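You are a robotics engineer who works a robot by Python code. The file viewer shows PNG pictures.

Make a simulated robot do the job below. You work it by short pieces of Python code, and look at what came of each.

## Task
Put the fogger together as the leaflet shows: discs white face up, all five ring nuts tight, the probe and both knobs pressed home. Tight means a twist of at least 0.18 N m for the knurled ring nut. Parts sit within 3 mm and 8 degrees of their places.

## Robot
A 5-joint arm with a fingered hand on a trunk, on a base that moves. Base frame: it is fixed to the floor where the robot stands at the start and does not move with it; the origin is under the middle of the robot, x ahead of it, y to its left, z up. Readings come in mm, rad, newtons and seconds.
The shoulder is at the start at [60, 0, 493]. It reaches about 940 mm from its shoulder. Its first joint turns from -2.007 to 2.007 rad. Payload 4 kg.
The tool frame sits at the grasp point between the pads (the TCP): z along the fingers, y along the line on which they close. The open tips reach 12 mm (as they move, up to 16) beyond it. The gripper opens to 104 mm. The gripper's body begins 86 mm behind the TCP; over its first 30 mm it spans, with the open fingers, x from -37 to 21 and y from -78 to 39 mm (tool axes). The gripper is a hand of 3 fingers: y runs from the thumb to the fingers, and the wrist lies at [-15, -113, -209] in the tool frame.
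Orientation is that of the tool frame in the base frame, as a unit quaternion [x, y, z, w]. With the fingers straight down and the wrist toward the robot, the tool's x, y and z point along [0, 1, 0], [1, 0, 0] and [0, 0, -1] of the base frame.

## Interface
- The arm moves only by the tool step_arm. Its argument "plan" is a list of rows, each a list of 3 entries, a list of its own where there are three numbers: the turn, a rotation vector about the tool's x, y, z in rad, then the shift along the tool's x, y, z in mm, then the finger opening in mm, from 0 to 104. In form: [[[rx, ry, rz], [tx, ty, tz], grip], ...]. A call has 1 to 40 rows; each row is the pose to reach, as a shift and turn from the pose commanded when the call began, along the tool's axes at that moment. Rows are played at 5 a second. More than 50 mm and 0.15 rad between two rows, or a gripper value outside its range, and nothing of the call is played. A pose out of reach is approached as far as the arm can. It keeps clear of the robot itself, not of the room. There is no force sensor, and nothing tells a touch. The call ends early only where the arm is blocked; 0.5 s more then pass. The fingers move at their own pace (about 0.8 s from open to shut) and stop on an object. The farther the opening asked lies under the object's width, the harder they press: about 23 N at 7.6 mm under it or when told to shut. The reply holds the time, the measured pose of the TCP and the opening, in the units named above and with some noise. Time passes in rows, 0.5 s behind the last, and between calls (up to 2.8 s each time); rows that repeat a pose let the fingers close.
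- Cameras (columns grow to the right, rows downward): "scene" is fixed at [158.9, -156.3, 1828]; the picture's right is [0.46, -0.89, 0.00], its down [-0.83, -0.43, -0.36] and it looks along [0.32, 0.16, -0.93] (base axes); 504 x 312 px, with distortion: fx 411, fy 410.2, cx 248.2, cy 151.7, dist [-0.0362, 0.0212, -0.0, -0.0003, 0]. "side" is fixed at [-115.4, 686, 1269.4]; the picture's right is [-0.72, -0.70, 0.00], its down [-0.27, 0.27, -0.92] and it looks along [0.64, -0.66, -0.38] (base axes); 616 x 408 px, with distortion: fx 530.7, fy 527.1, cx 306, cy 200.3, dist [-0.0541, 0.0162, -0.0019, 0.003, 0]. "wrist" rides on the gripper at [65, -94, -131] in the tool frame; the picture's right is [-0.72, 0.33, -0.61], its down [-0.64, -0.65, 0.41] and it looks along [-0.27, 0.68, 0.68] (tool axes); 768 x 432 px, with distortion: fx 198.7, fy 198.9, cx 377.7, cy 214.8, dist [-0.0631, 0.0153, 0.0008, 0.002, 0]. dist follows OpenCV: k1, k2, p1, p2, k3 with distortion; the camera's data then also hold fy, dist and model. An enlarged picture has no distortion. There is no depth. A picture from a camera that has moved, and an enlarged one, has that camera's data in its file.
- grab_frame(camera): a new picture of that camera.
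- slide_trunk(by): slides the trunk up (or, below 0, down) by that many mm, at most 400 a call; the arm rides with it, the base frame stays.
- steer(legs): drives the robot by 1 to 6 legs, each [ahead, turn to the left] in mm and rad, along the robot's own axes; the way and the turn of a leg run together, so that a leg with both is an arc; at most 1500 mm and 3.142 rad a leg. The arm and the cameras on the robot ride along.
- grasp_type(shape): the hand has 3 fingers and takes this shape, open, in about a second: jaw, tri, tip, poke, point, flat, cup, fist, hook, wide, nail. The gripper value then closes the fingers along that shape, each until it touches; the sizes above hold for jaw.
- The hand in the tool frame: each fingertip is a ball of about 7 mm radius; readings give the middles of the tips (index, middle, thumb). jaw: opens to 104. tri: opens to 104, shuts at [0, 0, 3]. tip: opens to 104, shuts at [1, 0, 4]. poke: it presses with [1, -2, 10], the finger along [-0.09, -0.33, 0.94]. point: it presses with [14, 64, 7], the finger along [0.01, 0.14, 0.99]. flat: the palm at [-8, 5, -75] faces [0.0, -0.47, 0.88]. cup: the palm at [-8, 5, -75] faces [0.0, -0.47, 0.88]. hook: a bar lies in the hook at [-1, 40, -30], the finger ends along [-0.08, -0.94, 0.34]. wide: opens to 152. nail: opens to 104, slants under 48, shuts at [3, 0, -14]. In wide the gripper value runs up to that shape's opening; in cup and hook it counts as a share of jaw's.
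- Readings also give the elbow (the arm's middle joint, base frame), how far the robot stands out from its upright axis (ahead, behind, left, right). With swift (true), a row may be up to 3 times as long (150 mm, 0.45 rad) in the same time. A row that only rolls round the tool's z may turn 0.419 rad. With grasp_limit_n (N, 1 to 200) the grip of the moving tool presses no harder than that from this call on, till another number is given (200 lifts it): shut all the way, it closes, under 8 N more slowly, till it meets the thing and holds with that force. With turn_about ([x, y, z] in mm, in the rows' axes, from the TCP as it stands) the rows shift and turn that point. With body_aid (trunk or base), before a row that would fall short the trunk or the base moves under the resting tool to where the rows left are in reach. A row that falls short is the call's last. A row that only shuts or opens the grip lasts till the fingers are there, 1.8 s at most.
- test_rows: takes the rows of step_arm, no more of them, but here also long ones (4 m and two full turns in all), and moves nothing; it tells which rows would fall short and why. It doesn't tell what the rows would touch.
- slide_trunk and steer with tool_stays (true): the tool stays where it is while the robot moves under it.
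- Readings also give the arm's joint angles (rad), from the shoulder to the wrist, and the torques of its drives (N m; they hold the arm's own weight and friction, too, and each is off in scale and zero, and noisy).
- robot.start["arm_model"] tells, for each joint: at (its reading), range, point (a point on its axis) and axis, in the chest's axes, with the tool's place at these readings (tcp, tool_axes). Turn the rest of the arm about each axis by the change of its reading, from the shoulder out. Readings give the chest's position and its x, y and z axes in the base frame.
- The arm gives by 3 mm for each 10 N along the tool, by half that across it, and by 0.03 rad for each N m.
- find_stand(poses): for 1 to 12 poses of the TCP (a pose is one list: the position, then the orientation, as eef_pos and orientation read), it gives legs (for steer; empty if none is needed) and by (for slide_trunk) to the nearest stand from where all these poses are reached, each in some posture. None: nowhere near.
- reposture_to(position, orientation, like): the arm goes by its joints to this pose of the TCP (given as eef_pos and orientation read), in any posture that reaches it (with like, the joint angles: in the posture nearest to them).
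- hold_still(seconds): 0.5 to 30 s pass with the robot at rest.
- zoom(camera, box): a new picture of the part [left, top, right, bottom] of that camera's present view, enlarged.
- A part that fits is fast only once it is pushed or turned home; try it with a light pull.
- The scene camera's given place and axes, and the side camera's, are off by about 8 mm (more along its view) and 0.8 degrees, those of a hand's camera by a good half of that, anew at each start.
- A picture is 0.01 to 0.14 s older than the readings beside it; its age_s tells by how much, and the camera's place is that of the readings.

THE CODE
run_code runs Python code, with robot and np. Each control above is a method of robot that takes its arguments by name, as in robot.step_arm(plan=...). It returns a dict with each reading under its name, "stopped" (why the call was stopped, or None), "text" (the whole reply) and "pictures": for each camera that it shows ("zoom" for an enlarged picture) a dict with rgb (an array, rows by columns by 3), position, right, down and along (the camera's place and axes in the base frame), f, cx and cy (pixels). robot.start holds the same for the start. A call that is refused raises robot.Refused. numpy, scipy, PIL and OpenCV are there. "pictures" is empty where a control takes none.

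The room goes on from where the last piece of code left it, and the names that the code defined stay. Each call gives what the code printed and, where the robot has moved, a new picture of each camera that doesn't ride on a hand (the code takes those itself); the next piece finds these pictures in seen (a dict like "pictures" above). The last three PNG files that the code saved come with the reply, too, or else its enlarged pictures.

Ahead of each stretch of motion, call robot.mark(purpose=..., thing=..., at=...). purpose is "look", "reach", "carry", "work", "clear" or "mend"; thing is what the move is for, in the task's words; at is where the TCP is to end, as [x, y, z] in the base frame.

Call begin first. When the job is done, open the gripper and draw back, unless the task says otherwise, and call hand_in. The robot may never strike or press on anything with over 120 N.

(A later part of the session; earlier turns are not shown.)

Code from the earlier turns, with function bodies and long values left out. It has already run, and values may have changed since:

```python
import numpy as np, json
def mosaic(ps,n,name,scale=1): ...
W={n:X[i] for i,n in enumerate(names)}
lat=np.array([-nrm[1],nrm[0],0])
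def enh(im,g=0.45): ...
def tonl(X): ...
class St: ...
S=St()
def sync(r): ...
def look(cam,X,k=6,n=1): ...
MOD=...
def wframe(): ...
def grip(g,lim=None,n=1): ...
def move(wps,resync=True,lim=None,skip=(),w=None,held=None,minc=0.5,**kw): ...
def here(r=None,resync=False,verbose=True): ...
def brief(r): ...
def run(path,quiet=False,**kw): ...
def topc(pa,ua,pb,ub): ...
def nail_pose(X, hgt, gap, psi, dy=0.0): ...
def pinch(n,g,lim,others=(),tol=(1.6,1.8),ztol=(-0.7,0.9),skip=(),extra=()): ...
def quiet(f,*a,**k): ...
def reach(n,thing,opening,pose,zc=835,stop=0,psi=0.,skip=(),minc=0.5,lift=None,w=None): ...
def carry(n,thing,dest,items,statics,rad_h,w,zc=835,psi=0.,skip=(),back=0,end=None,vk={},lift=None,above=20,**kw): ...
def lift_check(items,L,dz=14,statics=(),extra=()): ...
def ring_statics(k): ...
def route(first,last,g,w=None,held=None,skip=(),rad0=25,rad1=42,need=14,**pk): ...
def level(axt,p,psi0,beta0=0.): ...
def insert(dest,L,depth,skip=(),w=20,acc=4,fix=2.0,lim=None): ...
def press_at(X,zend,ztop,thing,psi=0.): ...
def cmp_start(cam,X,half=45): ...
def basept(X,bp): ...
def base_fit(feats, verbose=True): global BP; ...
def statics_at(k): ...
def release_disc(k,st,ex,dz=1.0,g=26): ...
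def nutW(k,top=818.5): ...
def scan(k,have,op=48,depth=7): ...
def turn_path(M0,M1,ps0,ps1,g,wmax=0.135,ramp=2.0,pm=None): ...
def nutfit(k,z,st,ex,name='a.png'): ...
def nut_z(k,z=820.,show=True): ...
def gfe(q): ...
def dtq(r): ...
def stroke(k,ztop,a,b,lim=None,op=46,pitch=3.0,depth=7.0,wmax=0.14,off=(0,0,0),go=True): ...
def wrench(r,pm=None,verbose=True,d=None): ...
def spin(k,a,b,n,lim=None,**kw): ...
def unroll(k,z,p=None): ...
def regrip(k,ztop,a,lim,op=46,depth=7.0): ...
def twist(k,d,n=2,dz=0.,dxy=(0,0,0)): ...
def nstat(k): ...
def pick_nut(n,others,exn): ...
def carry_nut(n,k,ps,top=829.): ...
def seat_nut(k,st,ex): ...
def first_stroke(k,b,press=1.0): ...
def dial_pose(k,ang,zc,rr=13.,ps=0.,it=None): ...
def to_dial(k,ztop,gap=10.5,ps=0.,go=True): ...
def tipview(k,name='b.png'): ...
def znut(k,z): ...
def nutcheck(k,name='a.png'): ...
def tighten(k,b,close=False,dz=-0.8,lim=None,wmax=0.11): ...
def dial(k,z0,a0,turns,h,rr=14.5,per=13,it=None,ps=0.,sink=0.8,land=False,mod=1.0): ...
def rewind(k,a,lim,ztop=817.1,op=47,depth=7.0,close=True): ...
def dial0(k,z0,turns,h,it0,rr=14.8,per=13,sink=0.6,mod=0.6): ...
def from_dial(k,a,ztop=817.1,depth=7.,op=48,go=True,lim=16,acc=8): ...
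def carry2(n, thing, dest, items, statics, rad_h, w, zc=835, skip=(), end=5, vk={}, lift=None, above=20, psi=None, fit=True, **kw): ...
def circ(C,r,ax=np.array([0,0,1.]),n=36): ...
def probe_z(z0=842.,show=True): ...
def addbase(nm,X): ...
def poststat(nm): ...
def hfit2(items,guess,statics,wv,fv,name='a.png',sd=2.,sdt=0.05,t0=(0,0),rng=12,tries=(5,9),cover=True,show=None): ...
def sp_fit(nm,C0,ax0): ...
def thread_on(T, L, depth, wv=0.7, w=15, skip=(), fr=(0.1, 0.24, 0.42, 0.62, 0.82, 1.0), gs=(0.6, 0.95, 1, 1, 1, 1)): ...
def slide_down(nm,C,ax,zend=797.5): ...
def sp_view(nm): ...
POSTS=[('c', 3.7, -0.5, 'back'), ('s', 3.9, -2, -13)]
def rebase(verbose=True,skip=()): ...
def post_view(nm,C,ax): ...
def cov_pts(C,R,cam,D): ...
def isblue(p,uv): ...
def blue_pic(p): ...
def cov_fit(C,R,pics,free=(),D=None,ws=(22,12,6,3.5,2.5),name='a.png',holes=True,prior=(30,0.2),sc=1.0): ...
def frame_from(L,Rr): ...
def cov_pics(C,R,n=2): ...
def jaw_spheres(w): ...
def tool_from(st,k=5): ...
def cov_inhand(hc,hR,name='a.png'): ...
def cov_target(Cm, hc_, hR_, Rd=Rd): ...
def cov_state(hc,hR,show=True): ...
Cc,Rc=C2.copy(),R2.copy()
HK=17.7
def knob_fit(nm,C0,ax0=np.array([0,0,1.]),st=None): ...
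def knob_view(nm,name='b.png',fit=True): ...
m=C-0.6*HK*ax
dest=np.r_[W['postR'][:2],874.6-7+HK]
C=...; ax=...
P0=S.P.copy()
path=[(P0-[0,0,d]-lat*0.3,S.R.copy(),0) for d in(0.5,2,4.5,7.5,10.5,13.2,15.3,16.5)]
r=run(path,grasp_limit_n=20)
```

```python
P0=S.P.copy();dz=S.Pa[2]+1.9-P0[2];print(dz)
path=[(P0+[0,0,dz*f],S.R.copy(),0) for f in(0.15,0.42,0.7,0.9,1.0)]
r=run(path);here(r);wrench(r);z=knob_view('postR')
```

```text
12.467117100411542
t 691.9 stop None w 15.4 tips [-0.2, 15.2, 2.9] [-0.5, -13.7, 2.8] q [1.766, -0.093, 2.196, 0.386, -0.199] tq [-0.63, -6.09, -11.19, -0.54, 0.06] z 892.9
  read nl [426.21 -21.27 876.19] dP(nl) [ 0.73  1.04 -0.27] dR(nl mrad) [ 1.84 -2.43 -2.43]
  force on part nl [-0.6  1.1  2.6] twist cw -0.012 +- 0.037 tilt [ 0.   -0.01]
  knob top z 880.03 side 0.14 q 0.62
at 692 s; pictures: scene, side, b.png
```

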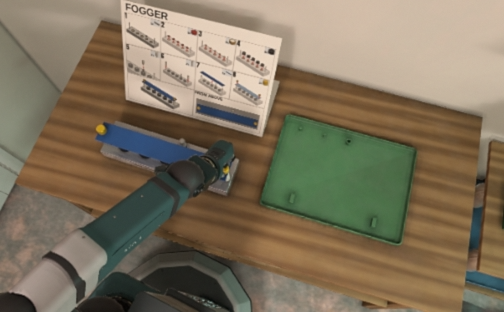

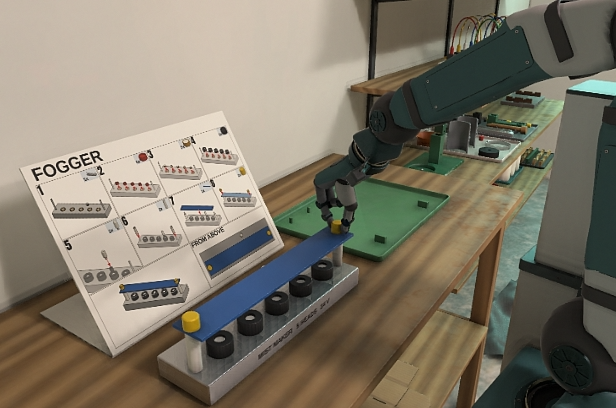

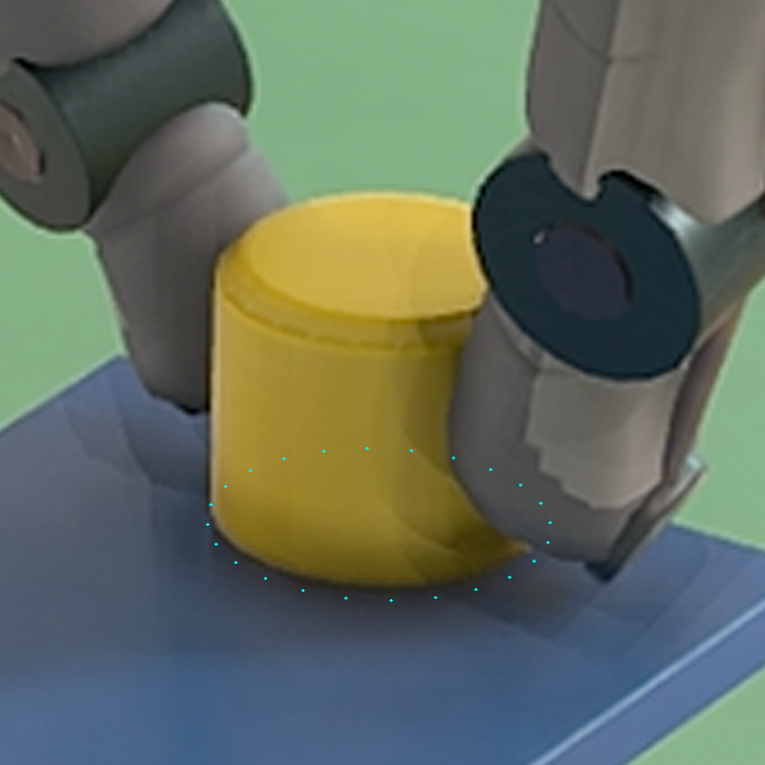

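```python
rad=np.r_[(S.P-S.sh)[:2],0];rad/=np.linalg.norm(rad)
end=S.P-85*rad+[0,0,115]
robot.mark(purpose='clear',thing='knob',at=end.tolist())
grip(50,8)
addbase('knob4',np.r_[W['postR'][:2],880.1])
up=S.P+[0,0,42]
r=move([(up,S.psi,0,50),(end,0,0,90)],resync=False,skip=('floor',),rad=[22,0],acc=10,minc=1.5);S.psi=0
print('left');knob_view('postL',name='c.png');print('right');knob_view('postR',name='c.png')
C2,R2,_=cov_fit(Cc,Rc,cov_pics(Cc,Rc),name=None)
for k in range(1,6): nut_z(k,817.1)
mid=np.r_[Cc[:2],825]
a=robot.zoom(camera='side',box=[140,205,380,408])['pictures']['zoom']['rgb']
mosaic([enh(a,0.8)],1,'a.png',2.2)
wf=wframe();mosaic([enh(wf['rgb'],0.7)],1,'b.png',1.8)
mosaic([look('side',W['n%d'%k],6,3) for k in(1,3,5)]+[look('scene',W['probe'],6,2)],2,'c.png',1.2)
```

```text
t 693.2 stop None w 49.3 tips [-0.2, 32.5, 4.3] [0.2, -33.3, 2.8] q [1.766, -0.093, 2.194, 0.389, -0.199] tq [-0.3, -5.04, -10.23, -0.47, 0.03] z 893.1
  read nl [426.5  -21.46 877.75] dP(nl) [1.01 0.86 1.29] dR(nl mrad) [ 1.65 -1.14 -1.48]
  clearance [('coverE2', (4.7, 'index', 0)), ('coverE0', (5.8, 'thumb', 0)), ('cover0', (6.3, 'thumb', 0)), ('knob4', (13.2, 'index', 1))]
t 694.6 stop None w 90.4 tips [0.2, 51.7, 3.4] [0.1, -52.7, 3.7] q [1.78, -0.311, 2.149, 0.658, -0.087] tq [-0.17, -3.25, -11.24, -0.44, 0.0] z 893.1
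{'out of reach, approached as far as the arm can': 'row 5 (row 5: joint 2 at its end (1 is at the shoulder); short by 8.0 mm and 0.017 rad)'}
  read nl [382.42  -7.25 960.05] dP(nl) [ 37.04 -13.36 -31.41] dR(nl mrad) [-49.86  20.89  81.51]
left
  knob top z 880.16 side 0.13 q 0.8
right
  knob top z 880.10 side 0.22 q 0.81
  cover mid [432.33 147.23 861.26] yaw -1.85 left-end-up -0.03 far-side-up 0.11 {} rms [0.23, 0.4, 0.22, 0.42] n [63, 77, 74, 47]
  nut 1 z/side/q hole,bottom,all [(np.float64(817.21), np.float64(0.23), 0.5), (np.float64(816.97), np.float64(0.07), 1.0), (np.float64(817.07), np.float64(0.19), 0.61)]
  nut 2 z/side/q hole,bottom,all [(np.float64(817.52), np.float64(0.23), 0.62), (np.float64(817.01), np.float64(0.1), 1.0), (np.float64(817.12), np.float64(0.16), 0.65)]
  nut 3 z/side/q hole,bottom,all [(np.float64(817.29), np.float64(-0.31), 0.67), (np.float64(816.92), np.float64(0.01), 1.0), (np.float64(817.09), np.float64(-0.07), 0.71)]
  nut 4 z/side/q hole,bottom,all [(np.float64(817.14), np.float64(-0.28), 0.73), (np.float64(816.78), np.float64(0.07), 1.0), (np.float64(816.98), np.float64(-0.08), 0.68)]
  nut 5 z/side/q hole,bottom,all [(np.float64(817.2), np.float64(-0.15), 0.88), (np.float64(816.81), np.float64(0.07), 1.0), (np.float64(817.04), np.float64(-0.0), 0.69)]
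at 695 s; pictures: scene, side, a.png, b.png, c.png
```

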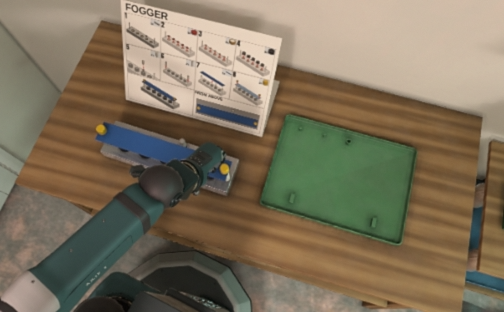

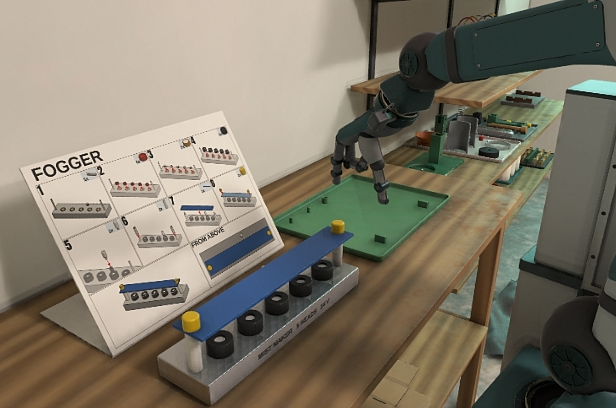

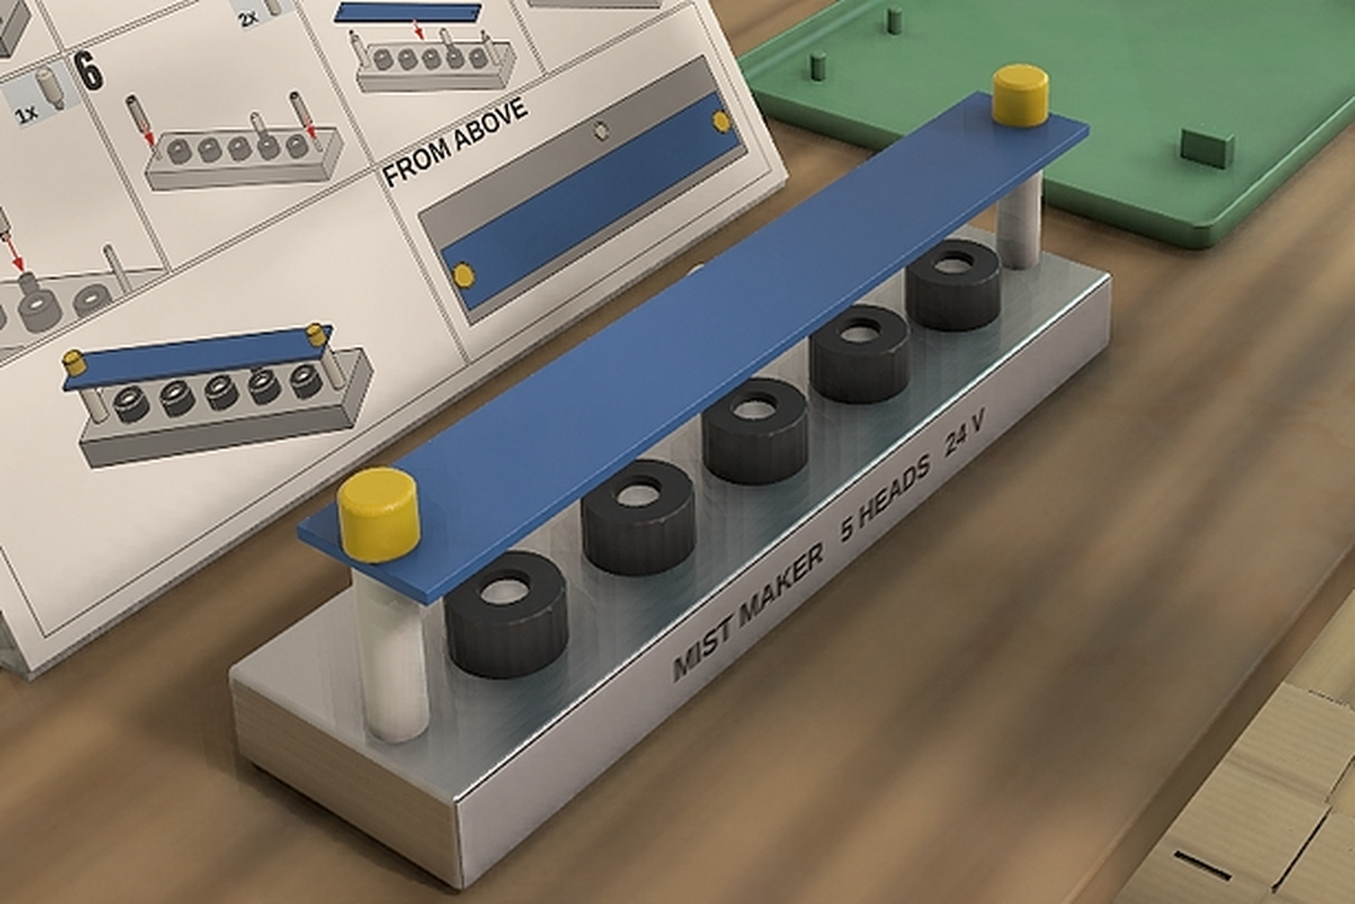

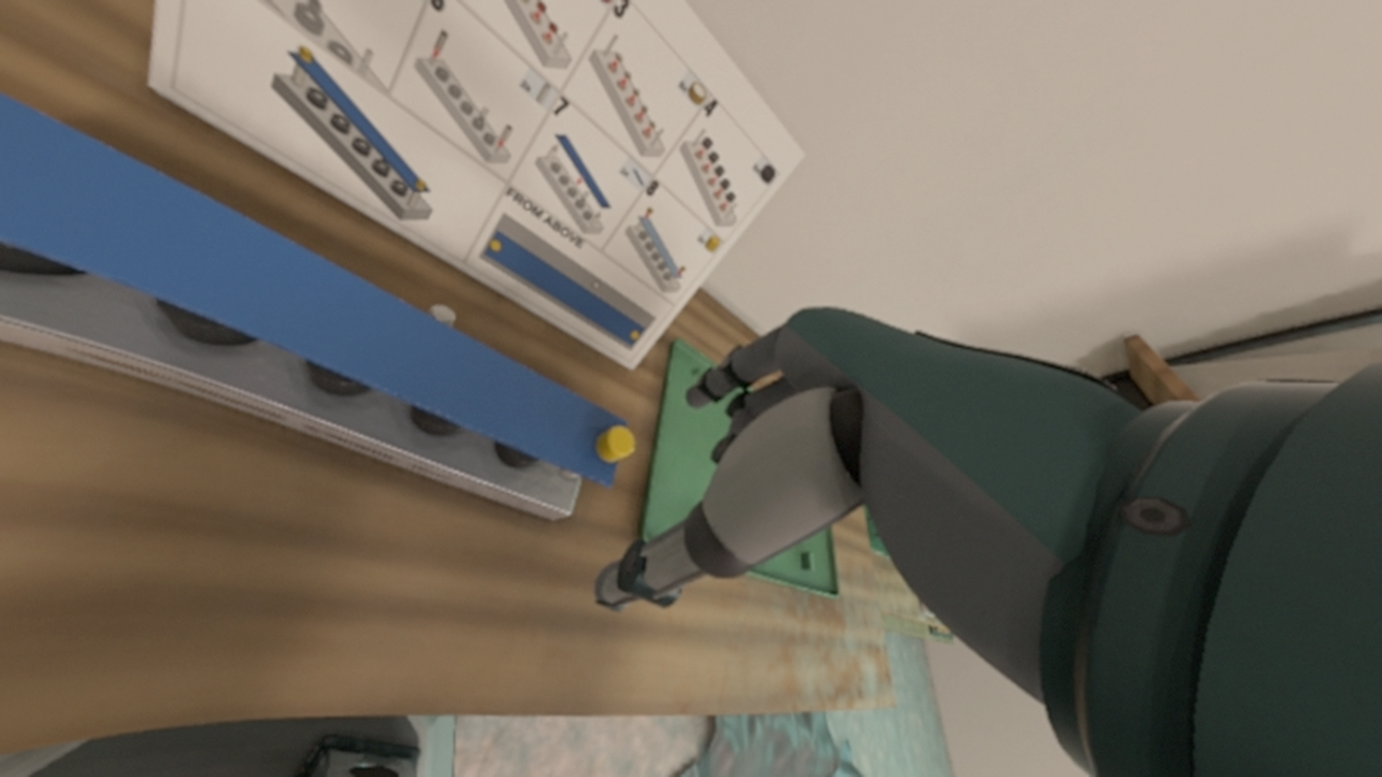

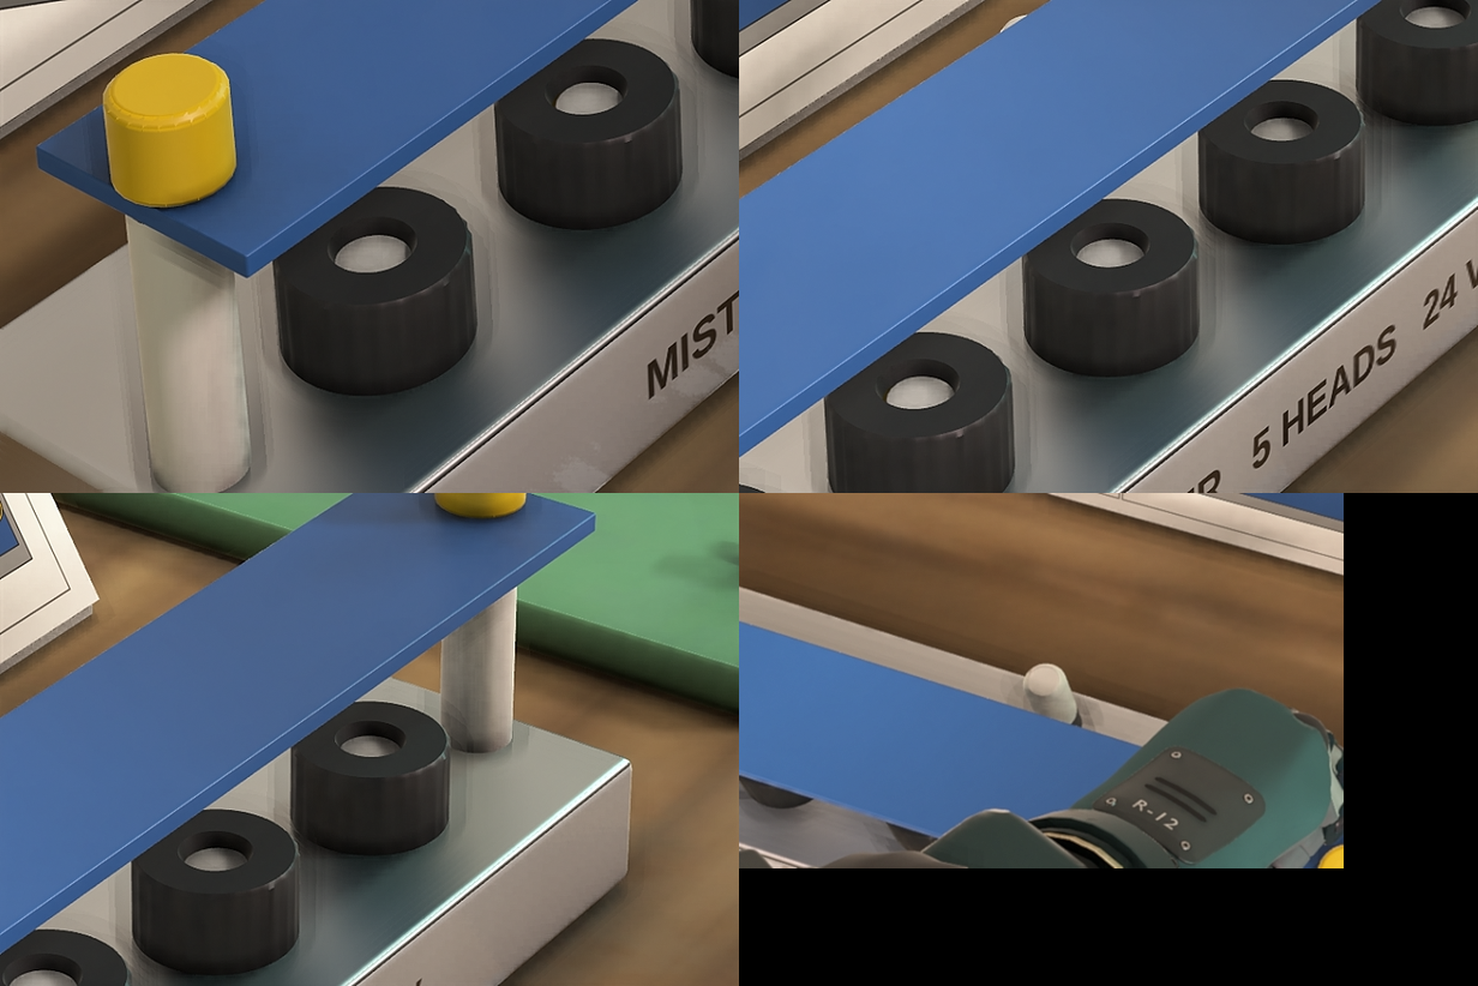

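```python
robot.mark(purpose='clear',thing='fogger',at=(S.Pa+[0,0,80]).tolist())
r=robot.slide_trunk(by=80);brief(r);sync(r)
knob_view('postL',name='c.png');knob_view('postR',name='c.png')
a=robot.zoom(camera='side',box=[140,205,380,408])['pictures']['zoom']['rgb'];b=robot.zoom(camera='scene',box=[85,100,255,205])['pictures']['zoom']['rgb']
mosaic([enh(a,0.8),enh(b,0.8)],2,'a.png',1.3)
```

```text
t 696.1 stop None w 90.8 tips [0.2, 51.7, 3.4] [0.1, -52.7, 3.7] q [1.78, -0.309, 2.149, 0.66, -0.089] tq [-0.01, -3.33, -11.35, -0.41, 0.02] z 973.5
  knob top z 880.15 side 0.13 q 0.8
  knob top z 880.09 side 0.22 q 0.8
at 696 s; pictures: scene, side, c.png, a.png
```

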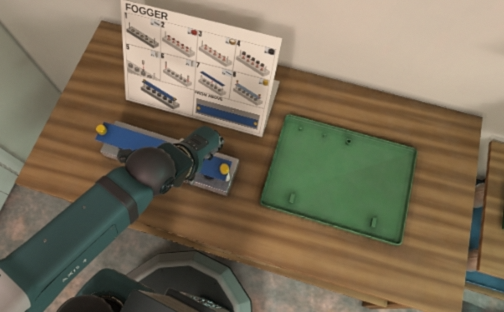

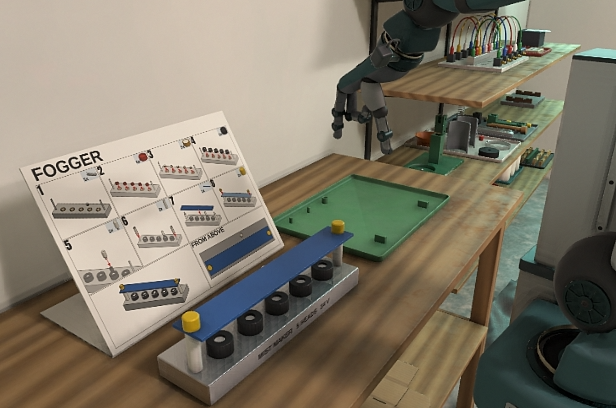

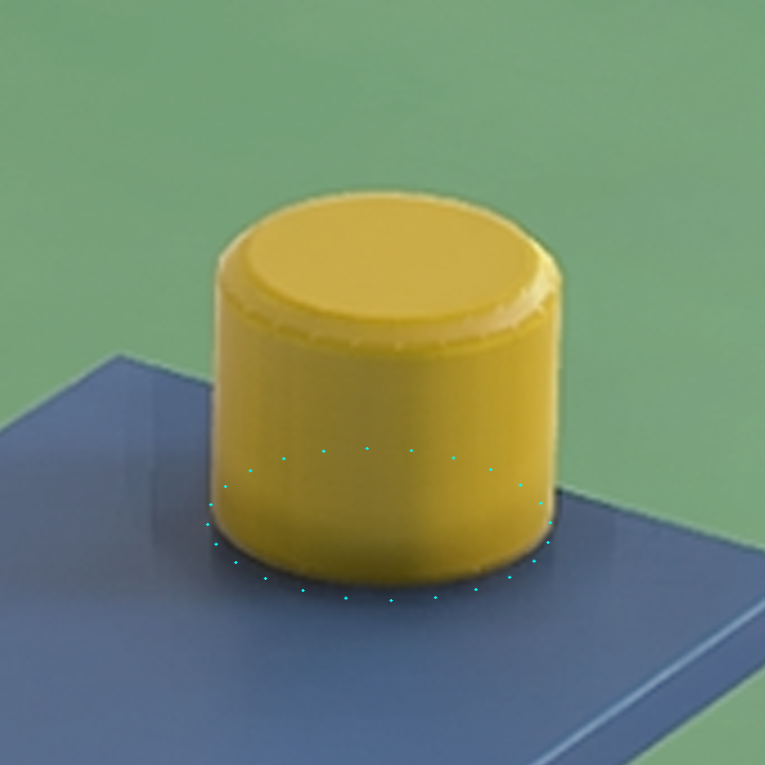

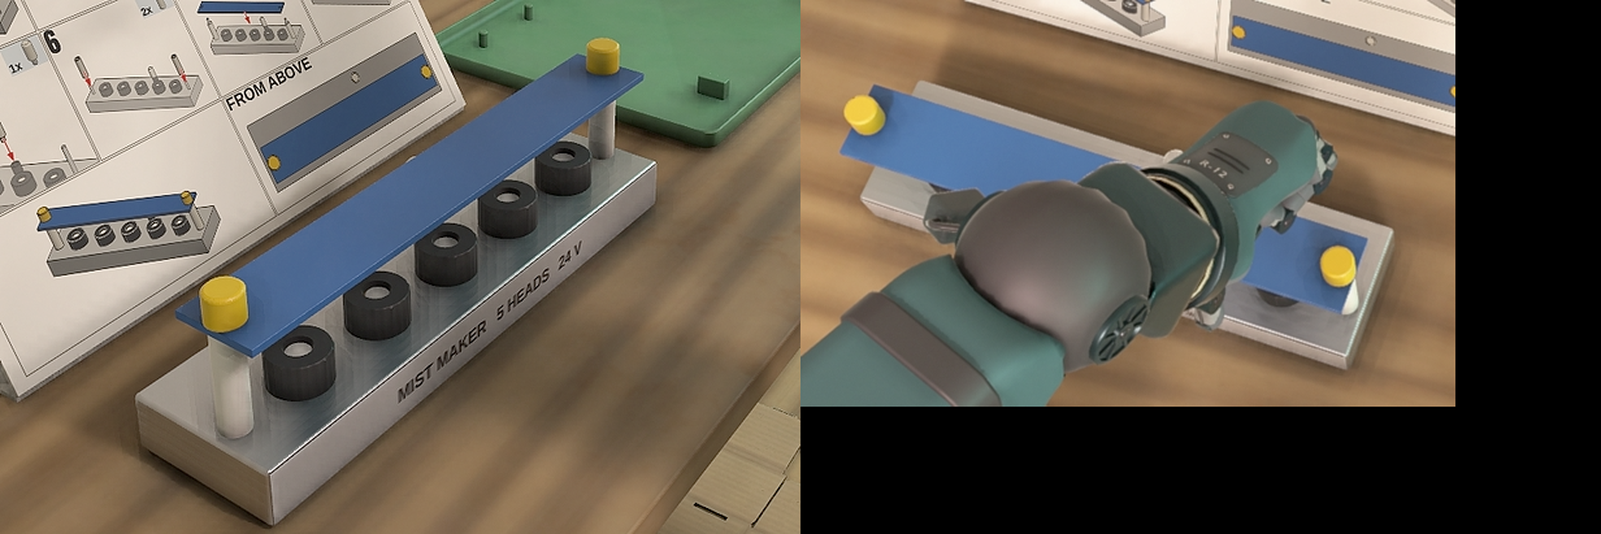

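Request:
hand_in()

```text
Handed in.
```

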